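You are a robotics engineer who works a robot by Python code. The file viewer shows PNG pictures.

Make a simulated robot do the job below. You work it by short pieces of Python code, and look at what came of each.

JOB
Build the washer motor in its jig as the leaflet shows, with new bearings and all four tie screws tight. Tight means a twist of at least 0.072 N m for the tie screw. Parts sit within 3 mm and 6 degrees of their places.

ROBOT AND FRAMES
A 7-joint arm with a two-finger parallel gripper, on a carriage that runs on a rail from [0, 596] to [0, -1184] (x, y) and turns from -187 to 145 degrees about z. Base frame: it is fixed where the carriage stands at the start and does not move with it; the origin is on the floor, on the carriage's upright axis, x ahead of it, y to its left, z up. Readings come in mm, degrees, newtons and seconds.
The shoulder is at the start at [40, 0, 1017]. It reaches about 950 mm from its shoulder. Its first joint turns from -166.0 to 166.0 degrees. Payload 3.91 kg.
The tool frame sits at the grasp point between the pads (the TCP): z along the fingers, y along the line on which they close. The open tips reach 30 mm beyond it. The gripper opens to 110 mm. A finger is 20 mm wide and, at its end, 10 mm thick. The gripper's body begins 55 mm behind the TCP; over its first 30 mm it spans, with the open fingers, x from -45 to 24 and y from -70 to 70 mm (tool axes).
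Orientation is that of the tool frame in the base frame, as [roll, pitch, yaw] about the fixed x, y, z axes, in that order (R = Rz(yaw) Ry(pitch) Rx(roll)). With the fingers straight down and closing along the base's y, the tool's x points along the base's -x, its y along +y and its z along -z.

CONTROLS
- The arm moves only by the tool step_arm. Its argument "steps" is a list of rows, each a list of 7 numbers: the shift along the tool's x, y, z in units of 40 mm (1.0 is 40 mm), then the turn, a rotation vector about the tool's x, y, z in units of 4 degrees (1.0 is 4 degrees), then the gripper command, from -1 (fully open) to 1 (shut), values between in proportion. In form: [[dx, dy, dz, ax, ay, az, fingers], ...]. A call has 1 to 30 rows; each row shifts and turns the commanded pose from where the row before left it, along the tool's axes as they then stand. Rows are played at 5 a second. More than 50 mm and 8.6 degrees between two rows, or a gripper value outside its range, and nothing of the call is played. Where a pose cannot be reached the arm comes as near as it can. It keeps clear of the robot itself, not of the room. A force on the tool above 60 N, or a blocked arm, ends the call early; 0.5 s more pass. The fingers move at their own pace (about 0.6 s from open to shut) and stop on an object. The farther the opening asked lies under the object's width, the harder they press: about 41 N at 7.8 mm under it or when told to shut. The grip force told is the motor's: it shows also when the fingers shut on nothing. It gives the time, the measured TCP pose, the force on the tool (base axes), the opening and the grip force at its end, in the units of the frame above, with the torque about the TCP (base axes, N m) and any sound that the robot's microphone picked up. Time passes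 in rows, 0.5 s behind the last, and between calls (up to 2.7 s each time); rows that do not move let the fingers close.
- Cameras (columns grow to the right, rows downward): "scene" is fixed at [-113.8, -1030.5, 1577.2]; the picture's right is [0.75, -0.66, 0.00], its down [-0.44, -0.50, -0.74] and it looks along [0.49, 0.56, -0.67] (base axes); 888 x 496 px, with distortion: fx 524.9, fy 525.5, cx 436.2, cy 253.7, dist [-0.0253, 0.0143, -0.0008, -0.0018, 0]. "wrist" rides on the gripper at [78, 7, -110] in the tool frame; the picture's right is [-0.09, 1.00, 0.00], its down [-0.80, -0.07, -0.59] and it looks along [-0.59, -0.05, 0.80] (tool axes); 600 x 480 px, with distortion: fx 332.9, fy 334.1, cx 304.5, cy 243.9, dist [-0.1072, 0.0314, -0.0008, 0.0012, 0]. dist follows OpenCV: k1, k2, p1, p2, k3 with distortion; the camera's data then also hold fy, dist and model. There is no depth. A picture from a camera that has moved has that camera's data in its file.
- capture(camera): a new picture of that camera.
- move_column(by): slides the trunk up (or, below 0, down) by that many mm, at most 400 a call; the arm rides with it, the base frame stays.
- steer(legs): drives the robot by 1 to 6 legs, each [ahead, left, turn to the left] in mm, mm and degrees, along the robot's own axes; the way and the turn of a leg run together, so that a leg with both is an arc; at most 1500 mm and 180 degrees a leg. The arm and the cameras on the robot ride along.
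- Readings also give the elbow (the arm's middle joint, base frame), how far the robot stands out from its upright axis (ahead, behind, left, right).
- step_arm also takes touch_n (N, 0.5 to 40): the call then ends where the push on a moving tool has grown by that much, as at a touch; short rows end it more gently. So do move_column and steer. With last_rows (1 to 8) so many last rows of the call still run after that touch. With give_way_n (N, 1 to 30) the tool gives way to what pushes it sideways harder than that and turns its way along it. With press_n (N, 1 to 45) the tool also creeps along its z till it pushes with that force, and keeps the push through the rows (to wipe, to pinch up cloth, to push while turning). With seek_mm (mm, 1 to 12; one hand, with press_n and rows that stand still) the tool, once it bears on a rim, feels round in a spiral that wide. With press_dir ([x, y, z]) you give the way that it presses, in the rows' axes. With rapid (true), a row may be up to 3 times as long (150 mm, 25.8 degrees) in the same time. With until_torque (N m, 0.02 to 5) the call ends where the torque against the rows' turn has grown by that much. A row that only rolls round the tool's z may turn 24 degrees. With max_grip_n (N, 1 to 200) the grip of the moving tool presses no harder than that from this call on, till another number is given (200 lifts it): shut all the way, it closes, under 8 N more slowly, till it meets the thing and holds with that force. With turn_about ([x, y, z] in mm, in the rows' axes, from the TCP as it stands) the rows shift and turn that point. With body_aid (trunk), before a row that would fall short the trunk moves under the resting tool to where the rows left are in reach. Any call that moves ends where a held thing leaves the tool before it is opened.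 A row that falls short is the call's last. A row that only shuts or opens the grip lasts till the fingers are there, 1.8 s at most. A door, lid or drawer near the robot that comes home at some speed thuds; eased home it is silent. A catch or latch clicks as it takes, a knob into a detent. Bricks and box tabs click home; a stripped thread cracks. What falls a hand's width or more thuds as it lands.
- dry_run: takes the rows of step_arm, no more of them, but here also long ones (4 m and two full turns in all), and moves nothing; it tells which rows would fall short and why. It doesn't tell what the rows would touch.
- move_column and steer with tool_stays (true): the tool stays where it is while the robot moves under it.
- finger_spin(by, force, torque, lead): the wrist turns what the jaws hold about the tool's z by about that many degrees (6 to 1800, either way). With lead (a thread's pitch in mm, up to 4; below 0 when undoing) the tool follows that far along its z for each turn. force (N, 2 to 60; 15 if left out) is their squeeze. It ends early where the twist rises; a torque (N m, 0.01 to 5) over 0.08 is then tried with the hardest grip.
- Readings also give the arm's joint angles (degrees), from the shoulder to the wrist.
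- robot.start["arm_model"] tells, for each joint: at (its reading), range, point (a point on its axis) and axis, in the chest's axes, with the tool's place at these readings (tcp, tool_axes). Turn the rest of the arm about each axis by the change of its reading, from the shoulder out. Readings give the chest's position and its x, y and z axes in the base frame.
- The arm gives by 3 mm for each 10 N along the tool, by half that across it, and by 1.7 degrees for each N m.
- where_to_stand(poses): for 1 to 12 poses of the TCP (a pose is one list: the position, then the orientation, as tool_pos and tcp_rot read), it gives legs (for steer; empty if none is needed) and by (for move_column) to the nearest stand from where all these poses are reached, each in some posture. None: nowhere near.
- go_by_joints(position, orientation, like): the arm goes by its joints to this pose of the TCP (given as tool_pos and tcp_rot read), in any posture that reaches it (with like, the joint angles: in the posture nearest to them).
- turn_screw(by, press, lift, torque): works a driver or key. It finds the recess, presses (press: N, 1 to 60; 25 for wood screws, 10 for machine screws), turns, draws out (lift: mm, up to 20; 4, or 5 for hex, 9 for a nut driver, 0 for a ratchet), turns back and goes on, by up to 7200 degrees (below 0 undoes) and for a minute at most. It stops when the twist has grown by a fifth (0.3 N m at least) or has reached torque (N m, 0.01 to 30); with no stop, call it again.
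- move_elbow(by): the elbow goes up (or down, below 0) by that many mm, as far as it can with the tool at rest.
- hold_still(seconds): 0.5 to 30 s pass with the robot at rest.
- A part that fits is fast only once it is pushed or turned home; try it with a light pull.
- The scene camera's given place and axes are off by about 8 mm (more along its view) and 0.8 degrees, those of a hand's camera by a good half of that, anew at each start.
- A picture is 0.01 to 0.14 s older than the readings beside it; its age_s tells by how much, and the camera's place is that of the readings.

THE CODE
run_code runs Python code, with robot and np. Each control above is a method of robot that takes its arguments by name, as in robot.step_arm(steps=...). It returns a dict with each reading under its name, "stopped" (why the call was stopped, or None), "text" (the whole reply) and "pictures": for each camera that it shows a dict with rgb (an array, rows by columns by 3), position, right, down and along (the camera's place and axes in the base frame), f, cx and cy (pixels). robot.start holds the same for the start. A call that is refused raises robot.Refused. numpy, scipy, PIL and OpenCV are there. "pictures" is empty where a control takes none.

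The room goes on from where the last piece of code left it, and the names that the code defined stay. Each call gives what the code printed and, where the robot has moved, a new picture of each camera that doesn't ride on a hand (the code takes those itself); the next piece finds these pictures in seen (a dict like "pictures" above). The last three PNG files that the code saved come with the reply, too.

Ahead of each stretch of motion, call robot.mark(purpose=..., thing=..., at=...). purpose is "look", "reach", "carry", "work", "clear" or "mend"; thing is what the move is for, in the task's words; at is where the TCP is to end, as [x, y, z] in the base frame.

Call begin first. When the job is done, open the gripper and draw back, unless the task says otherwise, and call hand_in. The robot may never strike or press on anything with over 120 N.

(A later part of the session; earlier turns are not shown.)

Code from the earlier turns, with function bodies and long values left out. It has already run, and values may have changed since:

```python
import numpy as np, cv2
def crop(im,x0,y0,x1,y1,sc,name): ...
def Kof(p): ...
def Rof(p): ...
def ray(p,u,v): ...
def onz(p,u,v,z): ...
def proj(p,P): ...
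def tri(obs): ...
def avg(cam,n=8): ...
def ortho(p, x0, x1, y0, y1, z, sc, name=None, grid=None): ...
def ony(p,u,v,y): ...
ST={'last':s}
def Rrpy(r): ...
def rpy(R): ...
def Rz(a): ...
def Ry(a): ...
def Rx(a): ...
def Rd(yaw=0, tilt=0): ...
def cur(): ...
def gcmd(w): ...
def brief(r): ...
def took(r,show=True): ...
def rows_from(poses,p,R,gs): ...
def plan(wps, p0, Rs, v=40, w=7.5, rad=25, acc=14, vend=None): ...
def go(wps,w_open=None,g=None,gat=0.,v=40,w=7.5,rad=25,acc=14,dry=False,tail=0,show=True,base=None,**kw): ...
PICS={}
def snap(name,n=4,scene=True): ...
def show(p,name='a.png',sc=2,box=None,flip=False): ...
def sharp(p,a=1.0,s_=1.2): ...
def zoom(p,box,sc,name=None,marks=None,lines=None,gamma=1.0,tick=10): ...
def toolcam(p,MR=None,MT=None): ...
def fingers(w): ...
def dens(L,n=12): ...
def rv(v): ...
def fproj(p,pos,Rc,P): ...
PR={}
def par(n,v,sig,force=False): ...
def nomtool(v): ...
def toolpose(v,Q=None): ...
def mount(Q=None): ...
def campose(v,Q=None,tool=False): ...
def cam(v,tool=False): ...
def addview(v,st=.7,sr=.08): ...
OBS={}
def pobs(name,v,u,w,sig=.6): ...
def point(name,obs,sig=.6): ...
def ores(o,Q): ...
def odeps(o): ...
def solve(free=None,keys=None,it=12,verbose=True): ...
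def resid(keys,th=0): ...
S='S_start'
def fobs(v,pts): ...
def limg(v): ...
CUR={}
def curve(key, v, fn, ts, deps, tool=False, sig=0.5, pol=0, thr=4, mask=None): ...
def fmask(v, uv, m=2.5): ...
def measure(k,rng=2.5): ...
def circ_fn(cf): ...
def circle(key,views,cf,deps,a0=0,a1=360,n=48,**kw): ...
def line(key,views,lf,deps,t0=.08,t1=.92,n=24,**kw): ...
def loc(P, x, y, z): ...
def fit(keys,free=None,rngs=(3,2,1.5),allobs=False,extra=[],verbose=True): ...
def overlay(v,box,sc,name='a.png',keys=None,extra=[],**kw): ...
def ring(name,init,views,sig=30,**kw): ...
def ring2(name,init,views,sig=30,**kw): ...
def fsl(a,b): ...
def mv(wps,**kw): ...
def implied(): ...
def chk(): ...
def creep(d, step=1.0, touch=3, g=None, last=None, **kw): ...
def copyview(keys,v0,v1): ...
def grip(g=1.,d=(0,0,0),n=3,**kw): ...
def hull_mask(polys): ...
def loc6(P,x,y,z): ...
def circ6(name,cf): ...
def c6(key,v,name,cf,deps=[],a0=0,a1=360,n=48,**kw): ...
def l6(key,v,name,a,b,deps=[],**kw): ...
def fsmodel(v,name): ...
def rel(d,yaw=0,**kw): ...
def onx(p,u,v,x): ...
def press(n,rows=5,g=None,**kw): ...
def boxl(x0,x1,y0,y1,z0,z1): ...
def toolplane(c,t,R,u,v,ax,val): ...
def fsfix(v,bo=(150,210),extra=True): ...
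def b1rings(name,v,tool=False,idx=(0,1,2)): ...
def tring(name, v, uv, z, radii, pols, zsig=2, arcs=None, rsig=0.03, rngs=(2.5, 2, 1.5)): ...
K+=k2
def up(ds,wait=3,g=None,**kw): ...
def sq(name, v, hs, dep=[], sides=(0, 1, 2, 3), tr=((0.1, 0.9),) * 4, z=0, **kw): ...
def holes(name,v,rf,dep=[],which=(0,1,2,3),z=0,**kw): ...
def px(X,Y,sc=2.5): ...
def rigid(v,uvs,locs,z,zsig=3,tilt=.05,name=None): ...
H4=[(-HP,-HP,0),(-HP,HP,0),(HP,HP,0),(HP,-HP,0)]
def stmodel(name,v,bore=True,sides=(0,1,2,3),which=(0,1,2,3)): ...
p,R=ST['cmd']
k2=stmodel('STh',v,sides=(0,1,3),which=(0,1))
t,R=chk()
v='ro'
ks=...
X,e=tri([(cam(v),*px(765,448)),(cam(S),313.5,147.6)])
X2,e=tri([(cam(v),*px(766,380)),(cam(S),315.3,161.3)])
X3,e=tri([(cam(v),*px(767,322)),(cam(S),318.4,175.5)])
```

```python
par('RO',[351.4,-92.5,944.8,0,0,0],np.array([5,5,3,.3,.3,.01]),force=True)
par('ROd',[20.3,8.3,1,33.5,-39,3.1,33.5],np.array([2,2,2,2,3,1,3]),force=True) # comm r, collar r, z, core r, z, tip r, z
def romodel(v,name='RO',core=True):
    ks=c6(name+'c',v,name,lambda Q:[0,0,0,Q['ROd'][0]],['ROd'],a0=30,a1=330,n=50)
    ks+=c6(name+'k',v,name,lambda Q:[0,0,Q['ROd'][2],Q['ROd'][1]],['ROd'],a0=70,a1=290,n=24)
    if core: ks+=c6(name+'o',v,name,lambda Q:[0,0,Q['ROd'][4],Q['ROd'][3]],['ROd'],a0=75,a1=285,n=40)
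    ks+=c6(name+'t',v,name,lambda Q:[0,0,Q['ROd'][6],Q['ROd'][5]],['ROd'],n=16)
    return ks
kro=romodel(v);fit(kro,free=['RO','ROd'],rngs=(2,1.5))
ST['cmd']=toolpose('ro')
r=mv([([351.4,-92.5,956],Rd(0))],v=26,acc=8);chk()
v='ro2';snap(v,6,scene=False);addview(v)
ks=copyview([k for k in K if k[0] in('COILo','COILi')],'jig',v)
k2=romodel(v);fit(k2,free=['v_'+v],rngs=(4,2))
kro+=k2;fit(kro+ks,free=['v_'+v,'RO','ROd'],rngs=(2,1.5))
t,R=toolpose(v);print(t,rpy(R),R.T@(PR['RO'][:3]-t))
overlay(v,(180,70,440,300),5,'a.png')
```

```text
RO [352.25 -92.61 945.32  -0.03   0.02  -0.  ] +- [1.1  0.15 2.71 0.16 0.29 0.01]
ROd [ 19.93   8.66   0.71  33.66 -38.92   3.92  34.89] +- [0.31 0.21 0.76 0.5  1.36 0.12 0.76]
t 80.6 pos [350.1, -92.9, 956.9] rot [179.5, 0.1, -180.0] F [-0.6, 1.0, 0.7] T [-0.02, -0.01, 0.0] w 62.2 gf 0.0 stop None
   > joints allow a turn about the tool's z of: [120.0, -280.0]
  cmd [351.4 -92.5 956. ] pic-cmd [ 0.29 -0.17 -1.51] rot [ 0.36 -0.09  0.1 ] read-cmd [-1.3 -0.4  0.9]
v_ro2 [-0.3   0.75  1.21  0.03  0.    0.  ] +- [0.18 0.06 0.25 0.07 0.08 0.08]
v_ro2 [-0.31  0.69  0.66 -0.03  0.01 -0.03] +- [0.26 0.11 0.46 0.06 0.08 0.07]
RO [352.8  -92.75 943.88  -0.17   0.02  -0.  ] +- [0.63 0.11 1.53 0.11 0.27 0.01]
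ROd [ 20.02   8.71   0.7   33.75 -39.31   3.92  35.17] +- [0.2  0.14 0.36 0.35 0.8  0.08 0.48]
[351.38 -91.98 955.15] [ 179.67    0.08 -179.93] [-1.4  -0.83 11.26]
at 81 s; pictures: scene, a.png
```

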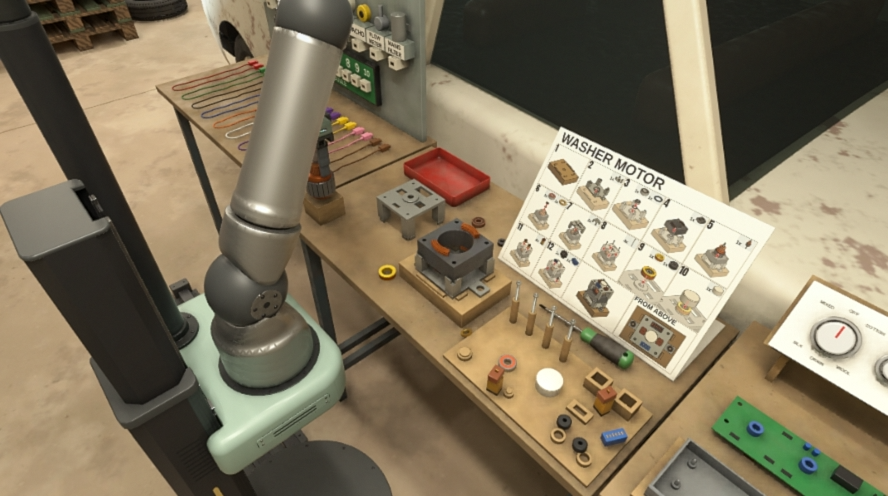

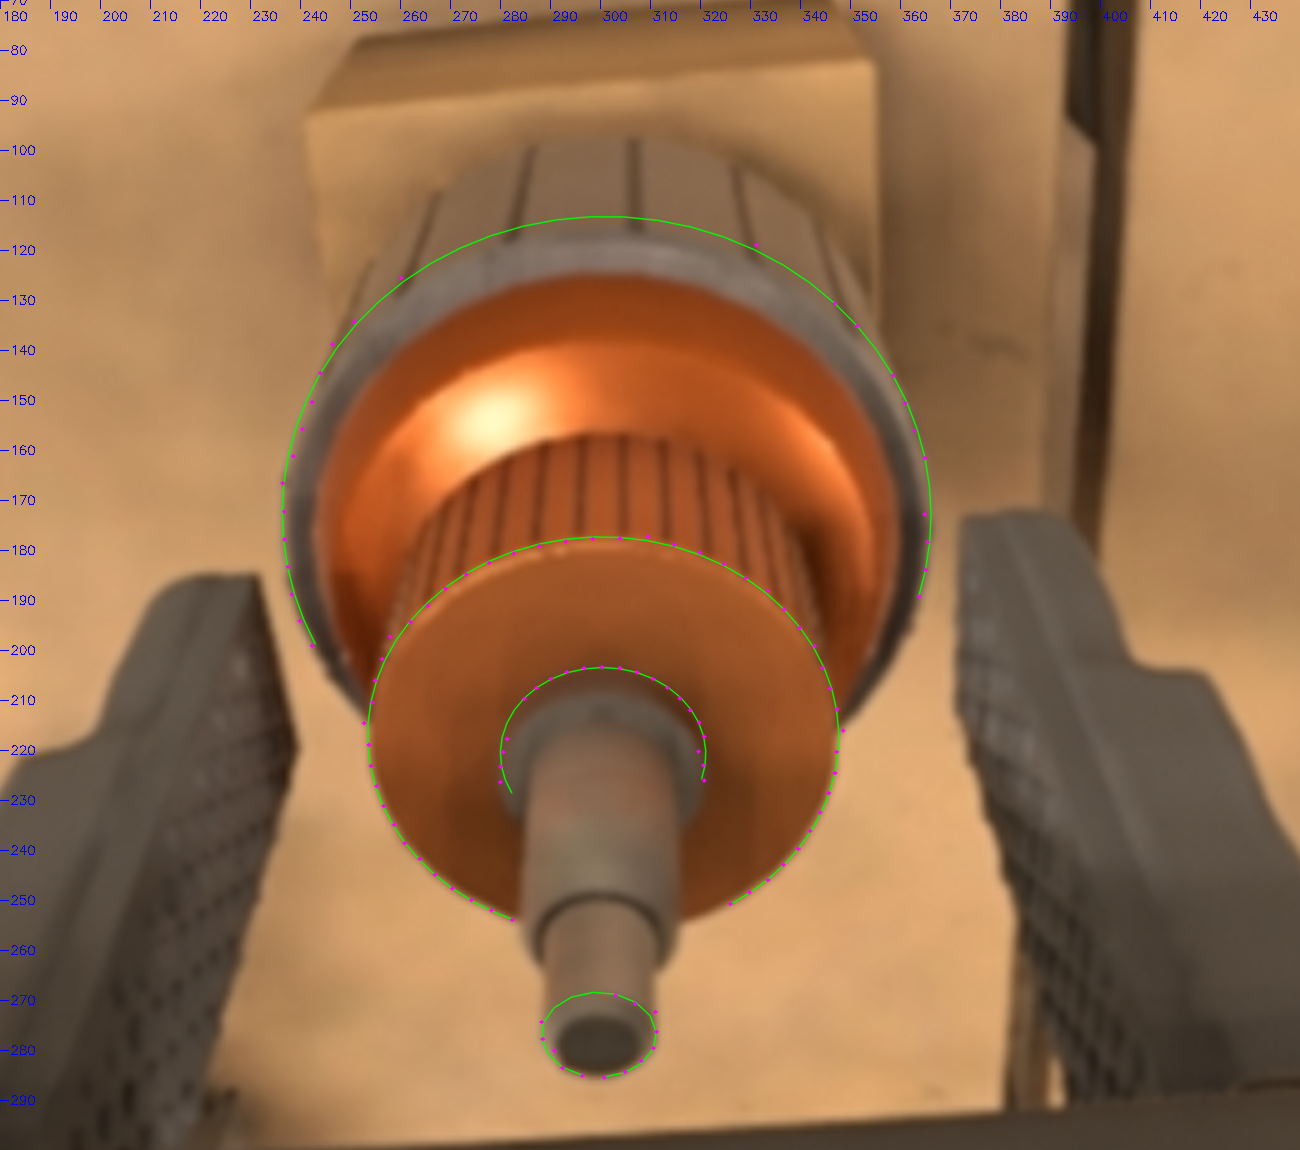

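```python
p,R=ST['cmd']
r=mv([(p+[1.3,-.8,0],Rx(-.3)@R)],v=10,acc=6)
r=grip(1.,n=3)
robot.mark(purpose="carry",thing="rotor",at=[420.8,-472.4,968])
ST['cmd']=(np.array([352.7,-92.7,955.2]),Rd(0))
r=mv([([352.7,-92.7,1045],Rd()),([360,-130,1110],Rd()),([420.8,-472.4,1110],Rd()),([420.8,-472.4,1085],Rd())],rad=[25,30,22],v=30,acc=7,tail=2);chk()
v='ro3';snap(v,6);addview(v)
show(PICS[v],'a.png',2.5,(0,0,600,330));zoom(PICS['S_'+v],(400,130,520,300),7,'b.png',gamma=.8)
```

```text
t 81.2 pos [351.4, -94.3, 955.8] rot [-179.8, 0.1, -180.0] F [-0.2, -0.2, -0.4] T [-0.01, -0.01, -0.01] w 62.2 gf 0.1 stop None
   > joints allow a turn about the tool's z of: [120.0, -280.0]
t 82.1 pos [351.4, -94.2, 955.9] rot [-179.6, 0.0, -179.9] F [0.3, 0.0, -0.4] T [-0.04, -0.03, 0.02] w 39.4 gf 40.8 stop None
   > mean force: [0.21, 0.3, 0.09]
   > joints allow a turn about the tool's z of: [120.0, -280.0]
t 87.0 pos [422.1, -473.5, 1087.4] rot [-180.0, -0.1, -180.0] F [0.4, 0.9, -13.8] T [-0.04, -0.01, -0.04] w 39.4 gf 40.7 stop None
   > mean force: [0.25, 0.11, -14.32]
   > joints allow a turn about the tool's z of: [170.0, -160.0]
  cmd [ 420.8 -472.4 1085. ] pic-cmd [ 1.13 -0.77  0.52] rot [-0.08  0.14  0.05] read-cmd [ 1.3 -1.1  2.4]
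at 87 s; pictures: scene, a.png, b.png
```

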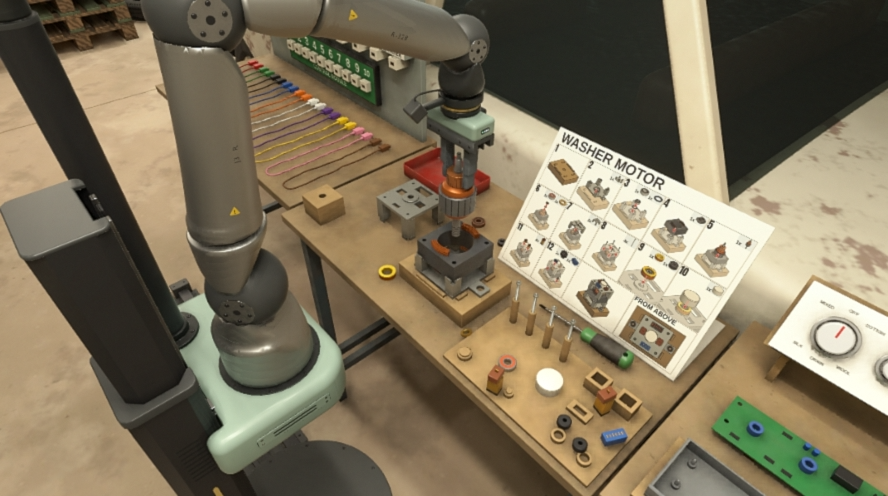

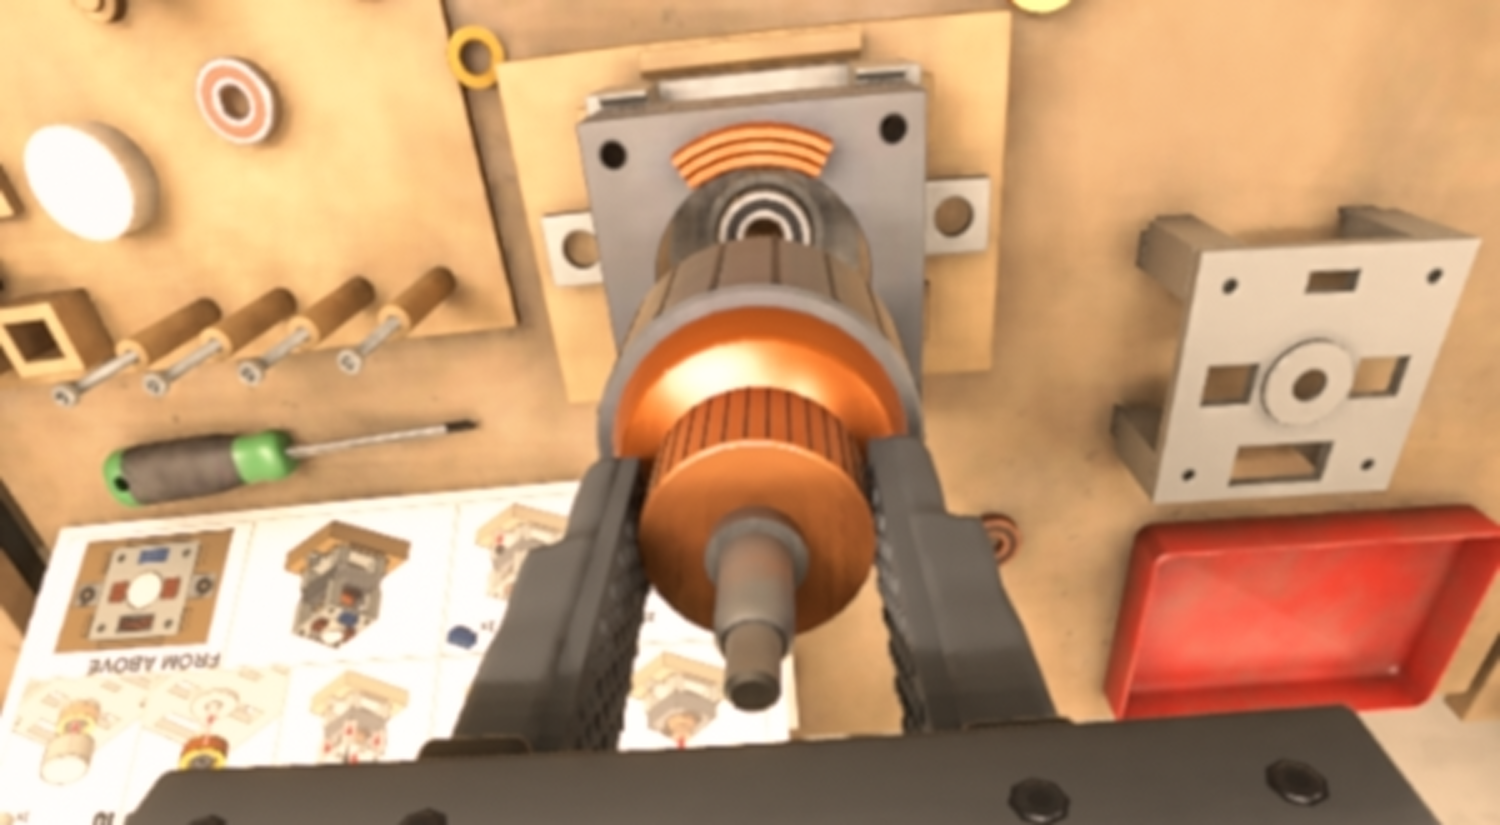

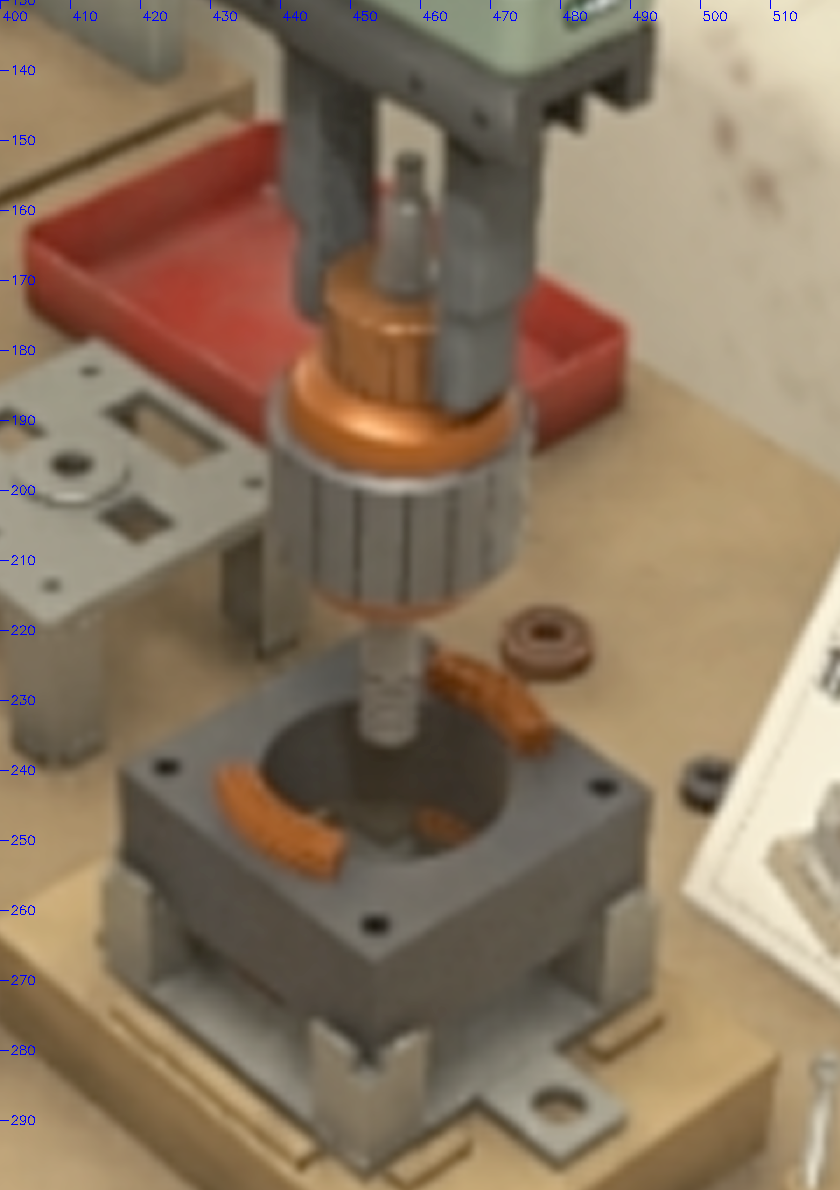

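```python
v='ro3';Sv='S_ro3'
par('ST2',[420.9,-472.3,918.5,0,0,-.06],np.array([2,2,.6,.03,.03,1]),force=True)
m=hull_mask([[(240,160),(262,108),(300,94),(340,100),(368,150),(368,260),(240,260)]])
ks=copyview([k for k in K if k[0] in('jige0','jige1','jige3','f2e0','f2e1')],'ww4',v)
for k in ks: CUR[k]['mask']=hull_mask([[(232,50),(368,33),(370,200),(245,200)]])
kst=sq('ST2',v,lambda Q:Q['STd'][0],['STd'],sides=(0,1,3),mask=m)+holes('ST2',v,lambda Q:Q['STd'][1],['STd'],which=(0,1))
kst+=holes('ST2','S_ro',lambda Q:Q['STd'][1],['STd'])+sq('ST2','S_ro',lambda Q:Q['STd'][0],['STd'],sides=(0,1,3))
krs=sq('RS',v,lambda Q:Q['RSd'][0],['RSd'])+holes('RS',v,lambda Q:Q['RSd'][1],['RSd'])+c6('RSbi',v,'RS',lambda Q:[0,0,Q['RSd'][4],Q['RSd'][3]],['RSd'])
krs+=holes('RS',S,lambda Q:Q['RSd'][1],['RSd'])
fit(ks,free=['v_'+v],rngs=(3,2))
fit(kst+krs,free=['ST2','RS'],rngs=(3,2))
K+=ks+kst+krs+k3_ if False else ks+kst+krs
for k in list(OBS):
    if k[0] in('blk','rh1','rh2') : del OBS[k]
def bundle(verbose,rngs=(1.5,)):
    for rg in rngs:
        for k in K:
            if k in CUR: measure(k,rg)
        keys=[k for k in OBS if k in set(K) or k not in CUR]
        solve(None,keys,verbose=verbose)
K=[k for k in dict.fromkeys(K) if not k[0].startswith(('SP','B2'))]
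K+=[k for k in CUR if k[0].startswith('RS') and k[1]=='st']
bundle(['mount','scam','JIG','FS2','ST2','RS','RSd','v_ro3'])
t,R=toolpose(v)
par('ROh',[*(t+[0,0,-11.3]),0,0,0],np.array([5,5,3,2,2,.01]),force=True)
kr=c6('rhc',v,'ROh',lambda Q:[0,0,0,20.02],a0=30,a1=330,n=50)+c6('rht',v,'ROh',lambda Q:[0,0,35.17,3.92],a0=-90,a1=90,n=12)
fit(kr,free=['ROh'],rngs=(3,2))
def silh(key,v,name,r,z0,z1,dep=[],**kw):
    # the two silhouette lines of a cylinder on the body's z axis
    ks=[]
    for sg in(-1,1):
        def lf(Q,sg=sg):
            P=Q[name];Rb=rv(P[3:6]);o=Rb.T@(campose(v,Q,kw.get('tool',False))[0]-P[:3]);rr=r(Q) if callable(r) else r
            d=np.hypot(o[0],o[1]);a=np.arctan2(o[1],o[0])+sg*np.arccos(rr/d)
            return loc6(P,rr*np.cos(a),rr*np.sin(a),z0),loc6(P,rr*np.cos(a),rr*np.sin(a),z1)
        ks+=line(key+'%d'%(sg>0),[v],lf,[name]+dep,n=12,**kw)
    return ks
par('ROs',[7.5,33.6,6],1,force=True)
kr+=silh('rhs',Sv,'ROh',lambda Q:Q['ROs'][0],-138,-112,['ROs'])+silh('rhs2',v,'ROh',lambda Q:Q['ROs'][1],-76,-48,['ROs'])+silh('rhs3',v,'ROh',lambda Q:Q['ROs'][2],12,23,['ROs'])
fit(kr,free=['ROh','ROs'],rngs=(2.5,2,1.5))
print(t,rpy(R),'tip',loc6(PR['ROh'],0,0,-142),'core bottom',loc6(PR['ROh'],0,0,-79))
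overlay(v,(180,10,440,300),4.5,'a.png');overlay(Sv,(420,140,500,260),9,'b.png',extra=[circ6('ROh',lambda Q:[0,0,-142,7.5])(PR,np.linspace(0,6.3,30)),circ6('ROh',lambda Q:[0,0,-79,33.6])(PR,np.linspace(0,6.3,30)),circ6('ROh',lambda Q:[0,0,0,20])(PR,np.linspace(0,6.3,30))])
```

```text
v_ro3 [ 0.4   0.5   0.54  0.02 -0.02  0.03] +- [0.32 0.34 0.35 0.07 0.07 0.06]
ST2 [ 421.34 -472.9   918.15    0.     -0.     -0.22] +- [0.09 0.11 0.22 0.03 0.03 0.12]
RS [ 491.31 -248.92  864.64    0.01   -0.     -0.07] +- [0.2  0.3  0.43 0.05 0.05 0.12]
FS2 [ 420.28 -472.42  848.72   -0.12] +- [0.68 0.27 0.46 0.08]
JIG [ 420.24 -473.17  839.73   -0.04   67.78   94.63] +- [0.68 0.26 0.33 0.07 0.14 0.14]
RS [ 491.31 -249.02  864.32    0.02   -0.     -0.09] +- [0.71 0.39 0.52 0.05 0.05 0.11]
RSd [55.8   2.81 17.89  7.26  4.17] +- [0.1  0.07 0.17 0.11 0.15]
ST2 [ 421.16 -472.88  918.4     0.     -0.     -0.21] +- [0.67 0.29 0.38 0.03 0.03 0.14]
mount [-2.77  1.68  2.41  0.39 -0.54 -0.02] +- [0.64 0.21 0.15 0.04 0.06 0.06]
scam [ 5.4   9.92 -6.55  0.03 -0.18  0.26] +- [2.24 1.69 2.64 0.11 0.13 0.1 ]
v_ro3 [ 0.24  0.41  0.11  0.03 -0.03  0.03] +- [0.36 0.34 0.35 0.06 0.07 0.05]
ROh [ 422.47 -472.72 1074.91    0.25    0.29    0.  ] +- [0.24 0.12 0.35 0.25 0.33 0.01]
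ROh [ 422.57 -472.65 1074.98    0.36   -0.19   -0.  ] +- [0.25 0.05 0.37 0.06 0.18 0.01]
ROs [ 7.75 33.38  5.98] +- [0.24 0.11 0.05]
[ 422.17 -472.76 1085.62] [-179.95   -0.12 -179.92] tip [ 423.05 -471.76  932.99] core bottom [ 422.84 -472.16  995.98]
at 87 s; pictures: a.png, b.png
```

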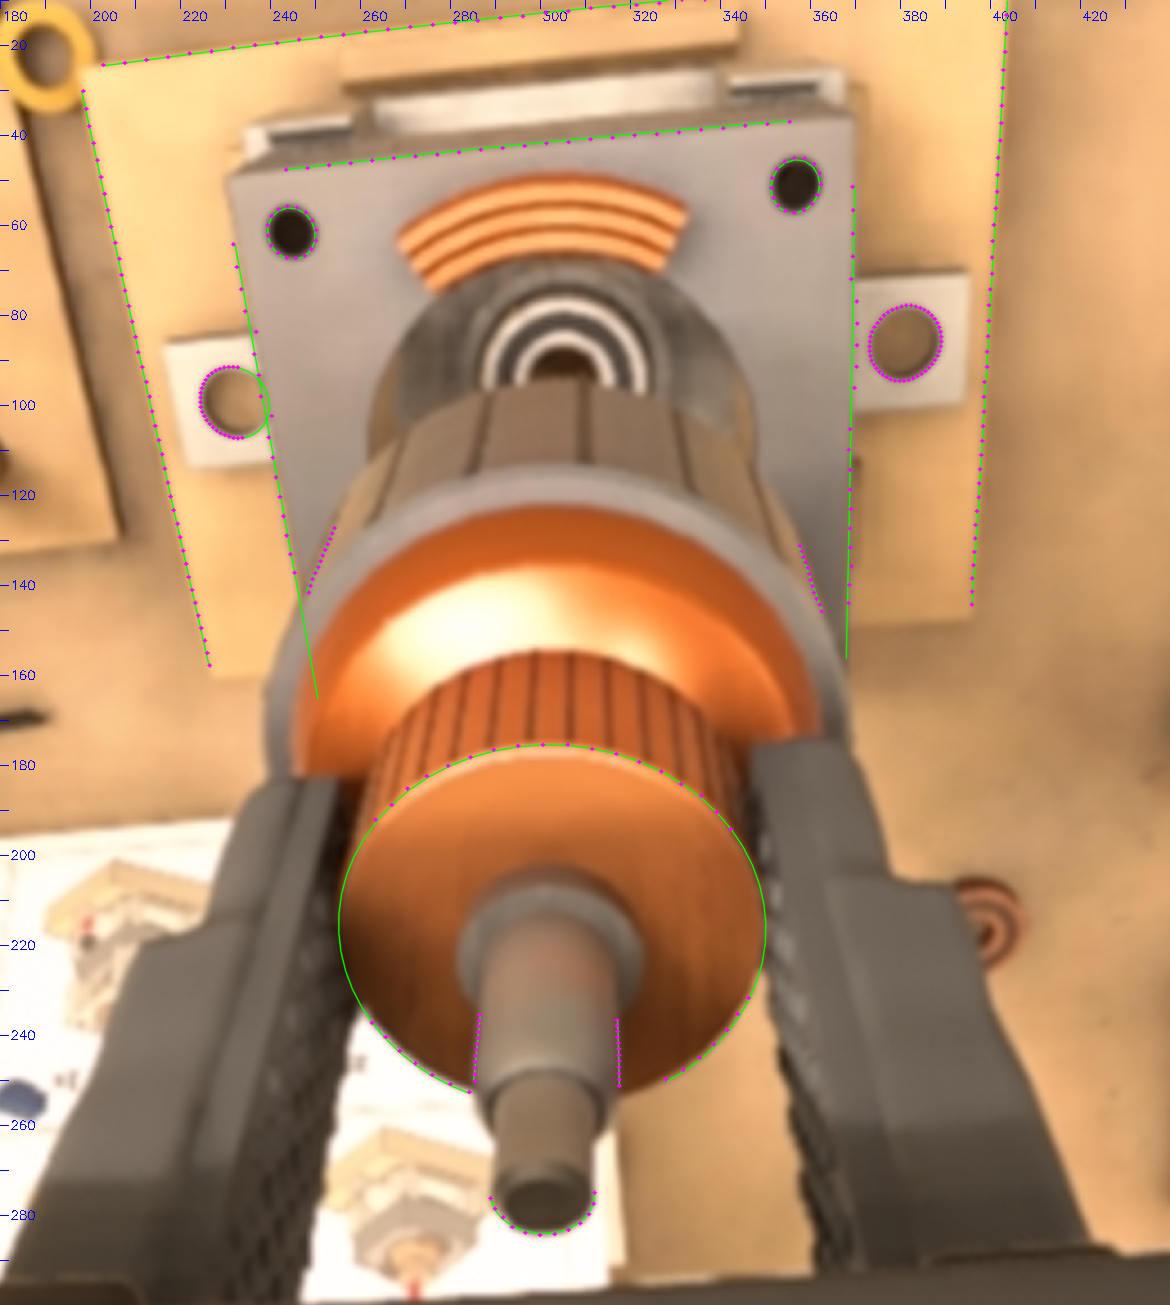

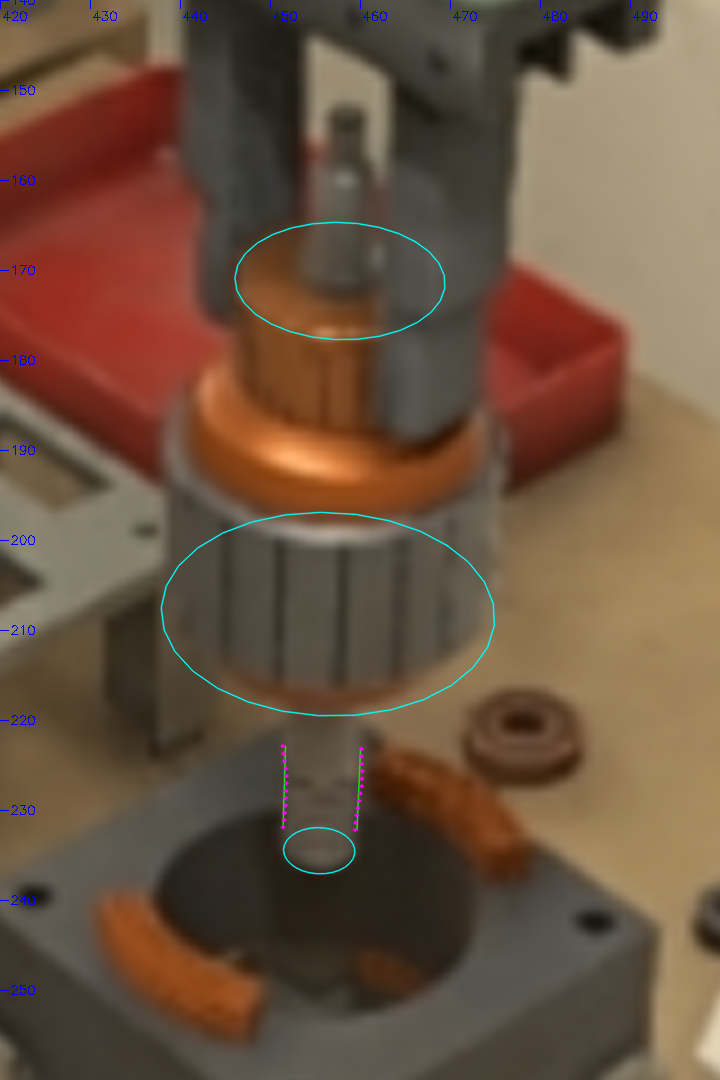

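```python
p,R=ST['cmd']
r=mv([(p+[-1.9,0,-62],Rx(-.33)@Ry(.17)@R)],v=22,acc=7,tail=1);chk()
v='ro4';Sv='S_ro4';snap(v,6);addview(v)
m=hull_mask([[(232,170),(255,108),(300,90),(345,100),(375,160),(375,280),(232,280)]])
def stview(v,m=None,jig=True,sides=(0,1,3),which=(0,1)):
    ks=sq('ST2',v,lambda Q:Q['STd'][0],['STd'],sides=sides,mask=m)+holes('ST2',v,lambda Q:Q['STd'][1],['STd'],which=which)
    if jig:
        kj=copyview([k for k in K if k[0] in('jige0','jige1','jige3')],'jig',v)
        sh=fproj(PICS[v],*campose(v),np.array([loc6(PR['ST2'],a*52,b*52,0) for a in(-1,1) for b in(-1,1)]))
        for k in kj: CUR[k]['mask']=hull_mask([cv2.convexHull(sh.astype(np.float32))[:,0]])
        ks+=kj
    return ks
ks=stview(v,m);fit(ks,free=['v_'+v],rngs=(3,2,1.5));K+=ks
t,R=toolpose(v)
def rofit(v,t):
    par('ROh',[*(t+[0.3,0,-10.7]),0,0,0],np.array([5,5,.5,2,2,.01]),force=True)
    kr=c6('rhc',v,'ROh',lambda Q:[0,0,0,20.02],a0=30,a1=330,n=50)+c6('rht',v,'ROh',lambda Q:[0,0,35.17,3.92],a0=-90,a1=90,n=12)
    kr+=silh('rhs2',v,'ROh',33.38,-70,-44)+silh('rhs3',v,'ROh',5.98,12,23)
    kr+=silh('rhs4','S_'+v,'ROh',20,-20,-3)[:1]*0
    fit(kr,free=['ROh'],rngs=(2.5,2,1.5))
    print(t,'tip',loc6(PR['ROh'],0,0,-142),'core bottom',loc6(PR['ROh'],0,0,-72))
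rofit(v,t);print(rpy(R))
overlay(v,(160,10,460,300),4.5,'a.png');overlay(Sv,(410,170,510,290),9,'b.png',extra=[circ6('ROh',lambda Q:[0,0,-72,33.6])(PR,np.linspace(0,6.3,30)),circ6('ROh',lambda Q:[0,0,0,20])(PR,np.linspace(0,6.3,30))])
```

```text
t 88.6 pos [418.7, -474.8, 1023.5] rot [-179.9, -0.1, -180.0] F [0.0, 0.2, -14.8] T [-0.02, 0.01, 0.0] w 39.4 gf 40.6 stop None
   > joints allow a turn about the tool's z of: [170.0, -170.0]
  cmd [ 418.9 -472.4 1023. ] pic-cmd [ 0.57 -0.39  0.3 ] rot [ 0.21 -0.09  0.25] read-cmd [-0.2 -2.4  0.5]
v_ro4 [-0.39 -0.28 -0.13  0.03  0.02 -0.07] +- [0.15 0.15 0.23 0.06 0.06 0.06]
ROh [ 419.49 -472.96 1012.52    0.38   -0.13    0.  ] +- [0.17 0.04 0.28 0.07 0.2  0.01]
[ 419.08 -473.07 1023.17] tip [ 419.83 -472.02  870.52] core bottom [ 419.66 -472.48  940.52]
[-179.92   -0.1  -179.83]
at 89 s; pictures: scene, a.png, b.png
```

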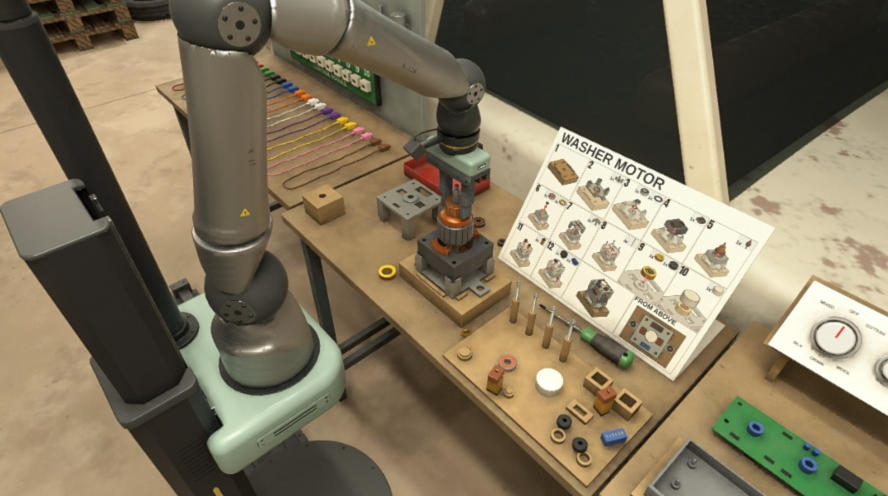

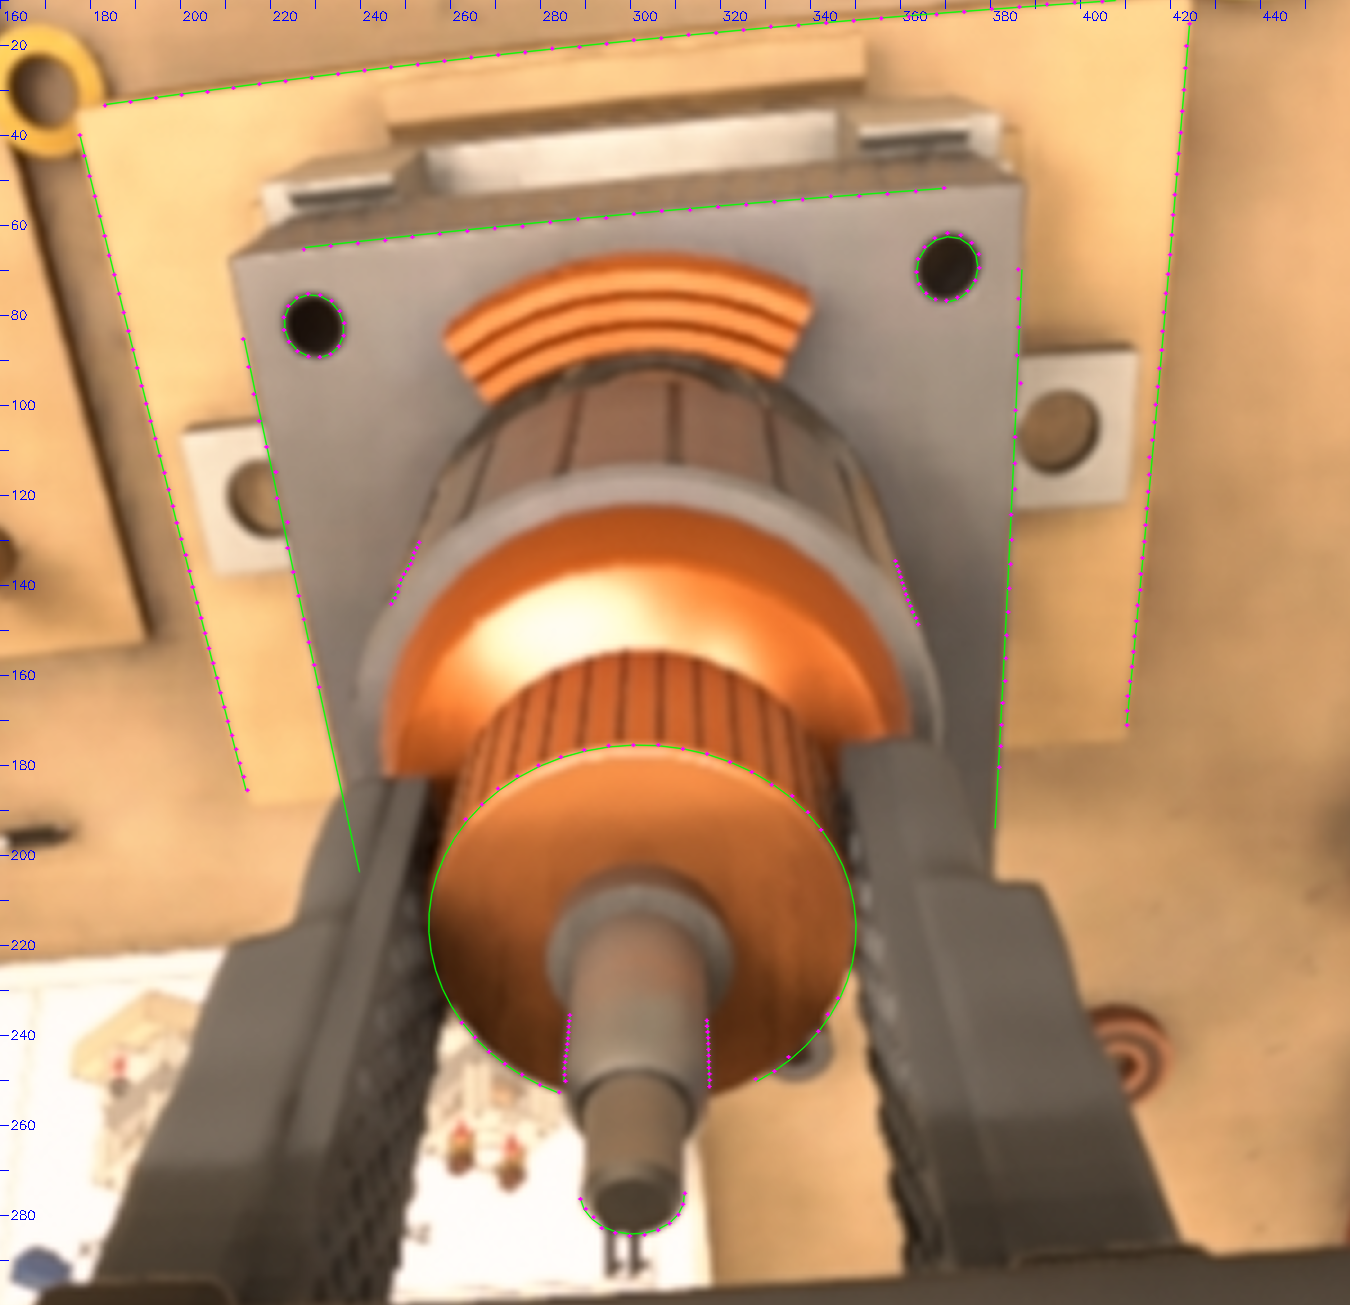

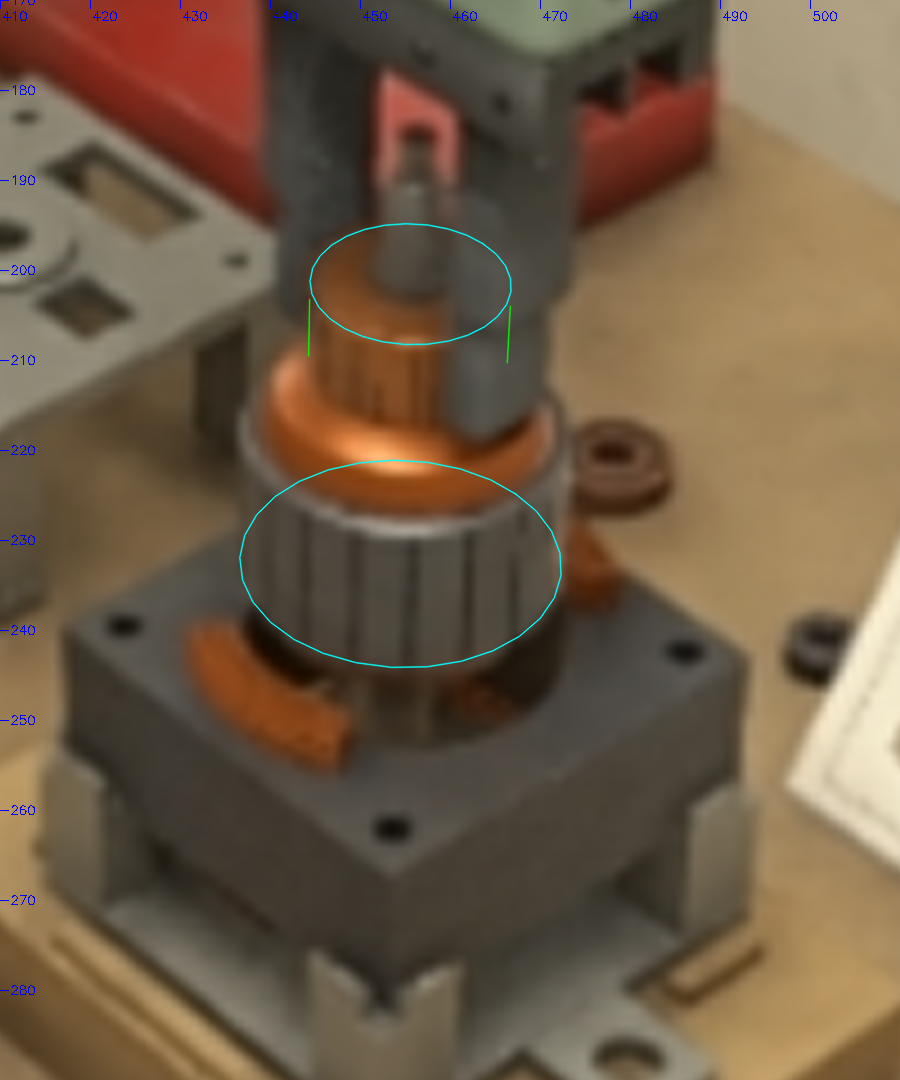

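```python
r=rel([.8,-.3,-4],v=10,acc=6)
r=creep([0,0,-66],step=2.4,touch=9);chk()
v='ro5';snap(v,6);addview(v)
m=hull_mask([[(232,170),(255,108),(300,90),(345,100),(375,160),(375,280),(232,280)]])
ks=stview(v,m);fit(ks,free=['v_'+v],rngs=(3,2,1.5))
t,R=toolpose(v);rofit(v,t)
overlay(v,(120,10,490,300),4,'a.png');zoom(PICS['S_'+v],(410,170,510,300),9,'b.png')
```

```text
t 89.4 pos [419.5, -475.5, 1019.6] rot [-179.9, -0.1, -180.0] F [1.0, -0.4, -14.8] T [0.03, 0.04, -0.01] w 39.4 gf 40.7 stop None
   > joints allow a turn about the tool's z of: [170.0, -230.0]
t 95.1 pos [420.4, -474.3, 964.6] rot [-179.6, -0.4, -180.0] F [0.6, 0.7, -11.8] T [0.05, -0.06, 0.01] w 39.4 gf 41.0 stop stopped in row 26: the force on the tool changed by as much as was asked; the commanded pose now lies on the row's line, as far along as the tool got
   > joints allow a turn about the tool's z of: [170.0, -230.0]
   > stopped in row 26: the force on the tool changed by as much as was asked; the commanded pose now lies on the row's line, as far along as the tool got
  cmd [ 419.7 -472.7 1019. ] pic-cmd [  1.21  -1.35 -53.5 ] rot [0.06 0.15 0.19] read-cmd [  0.7  -1.6 -54.4]
v_ro5 [-0.16  0.51 -1.22  0.07 -0.03 -0.04] +- [0.08 0.09 0.14 0.05 0.06 0.05]
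ROh [ 421.08 -473.66  953.53   -0.37    0.28    0.  ] +- [0.17 0.05 0.3  0.08 0.23 0.01]
[ 420.76 -473.53  964.28] tip [ 420.38 -474.57  811.53] core bottom [ 420.72 -474.12  881.53]
at 95 s; pictures: scene, a.png, b.png
```

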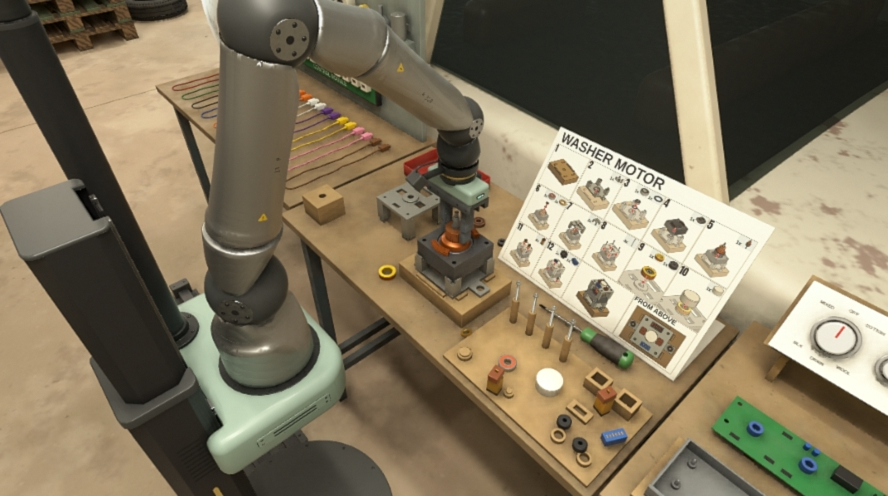

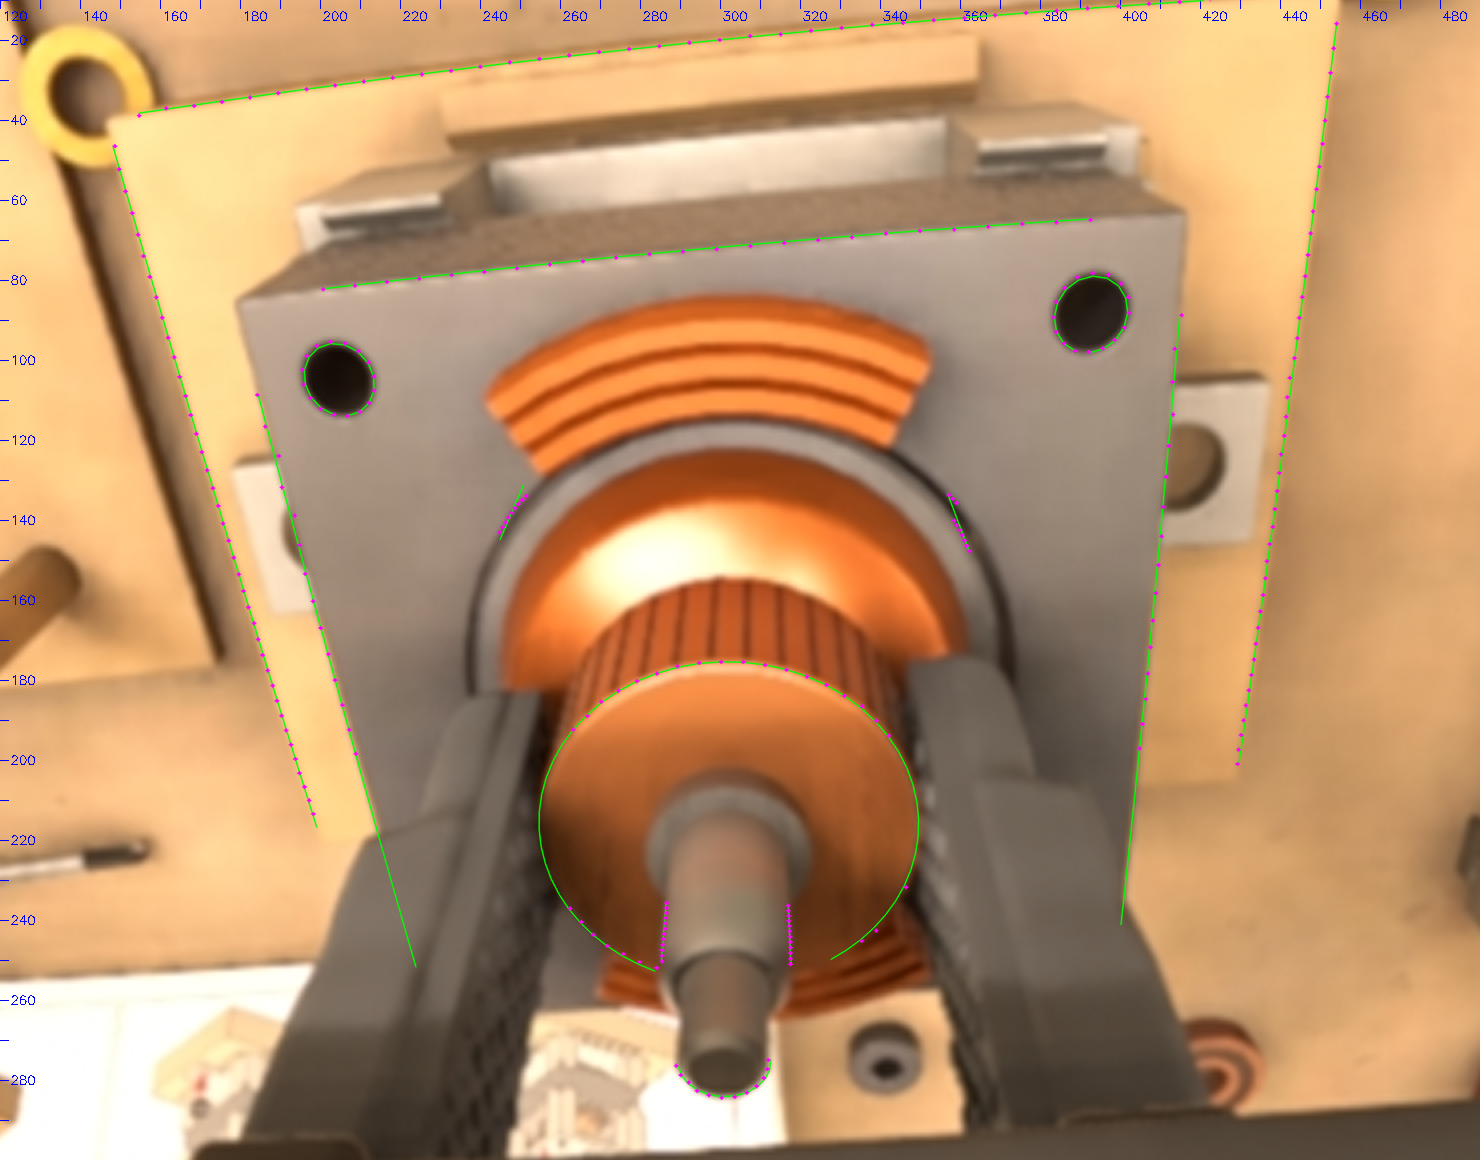

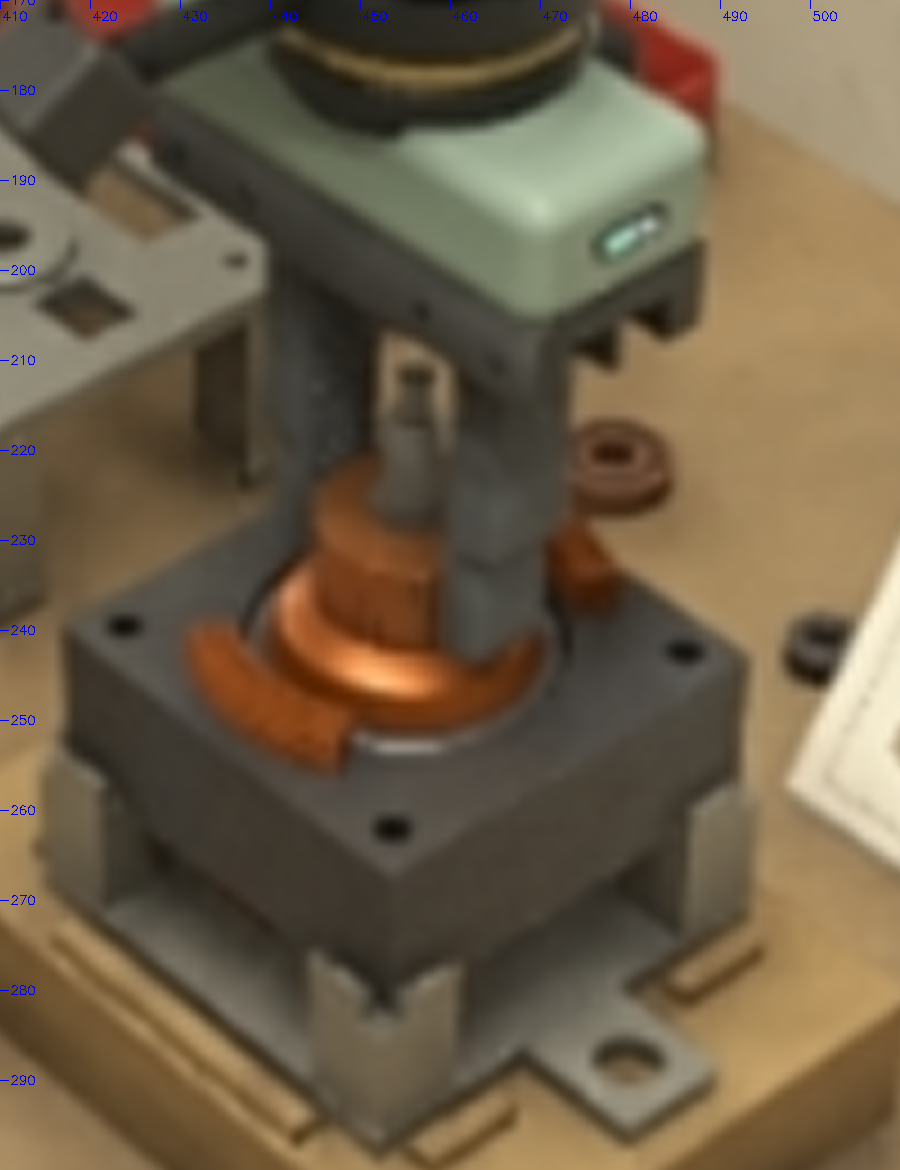

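```python
robot.mark(purpose="work",thing="rotor",at=[420.8,-473,964])
r=press(24,5);chk()
v='ro6';snap(v,4,scene=False);addview(v)
ks=stview(v,m);fit(ks,free=['v_'+v],rngs=(3,2,1.5))
t,R=toolpose(v);rofit(v,t)
par('ROz',[-35,33.4],np.array([5,.1]),force=True)
kk=c6('roz',v,'ROh',lambda Q:[0,0,Q['ROz'][0],Q['ROz'][1]],['ROz'],a0=75,a1=130,n=14,pol=-1)+c6('roz2',v,'ROh',lambda Q:[0,0,Q['ROz'][0],Q['ROz'][1]],['ROz'],a0=230,a1=285,n=14,pol=-1)+c6('roz3',v,'ROh',lambda Q:[0,0,Q['ROz'][0],Q['ROz'][1]],['ROz'],a0=150,a1=210,n=14,pol=-1)
fit(kk,free=['ROz'],rngs=(3,2,1.5))
overlay(v,(200,70,410,230),7,'a.png')
zoom(PICS['b1'],(60,205,150,285),14,'b.png');zoom(PICS['ro5'],(115,5,180,70),16,'c.png')
```

```text
t 96.3 pos [420.3, -474.6, 964.5] rot [-179.8, -0.1, -180.0] F [-1.8, 2.2, 10.2] T [0.2, 0.0, 0.01] w 39.4 gf 40.5 stop None
   > mean force: [-1.01, 1.5, 5.96]
   > joints allow a turn about the tool's z of: [170.0, -230.0]
  cmd [ 419.7 -472.7 1019. ] pic-cmd [  0.41  -0.54 -54.94] rot [ 0.22 -0.06  0.2 ] read-cmd [  0.6  -1.9 -54.5]
v_ro6 [ 0.44 -0.57 -0.    0.04 -0.02 -0.03] +- [0.08 0.09 0.14 0.05 0.06 0.05]
ROh [ 420.91 -473.88  953.31   -0.15    0.04    0.  ] +- [0.17 0.04 0.29 0.08 0.23 0.01]
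[ 420.55 -473.81  964.06] tip [ 420.81 -474.25  811.31] core bottom [ 420.86 -474.06  881.31]
ROz [-32.53  33.49] +- [0.45 0.08]
at 96 s; pictures: scene, a.png, b.png, c.png
```

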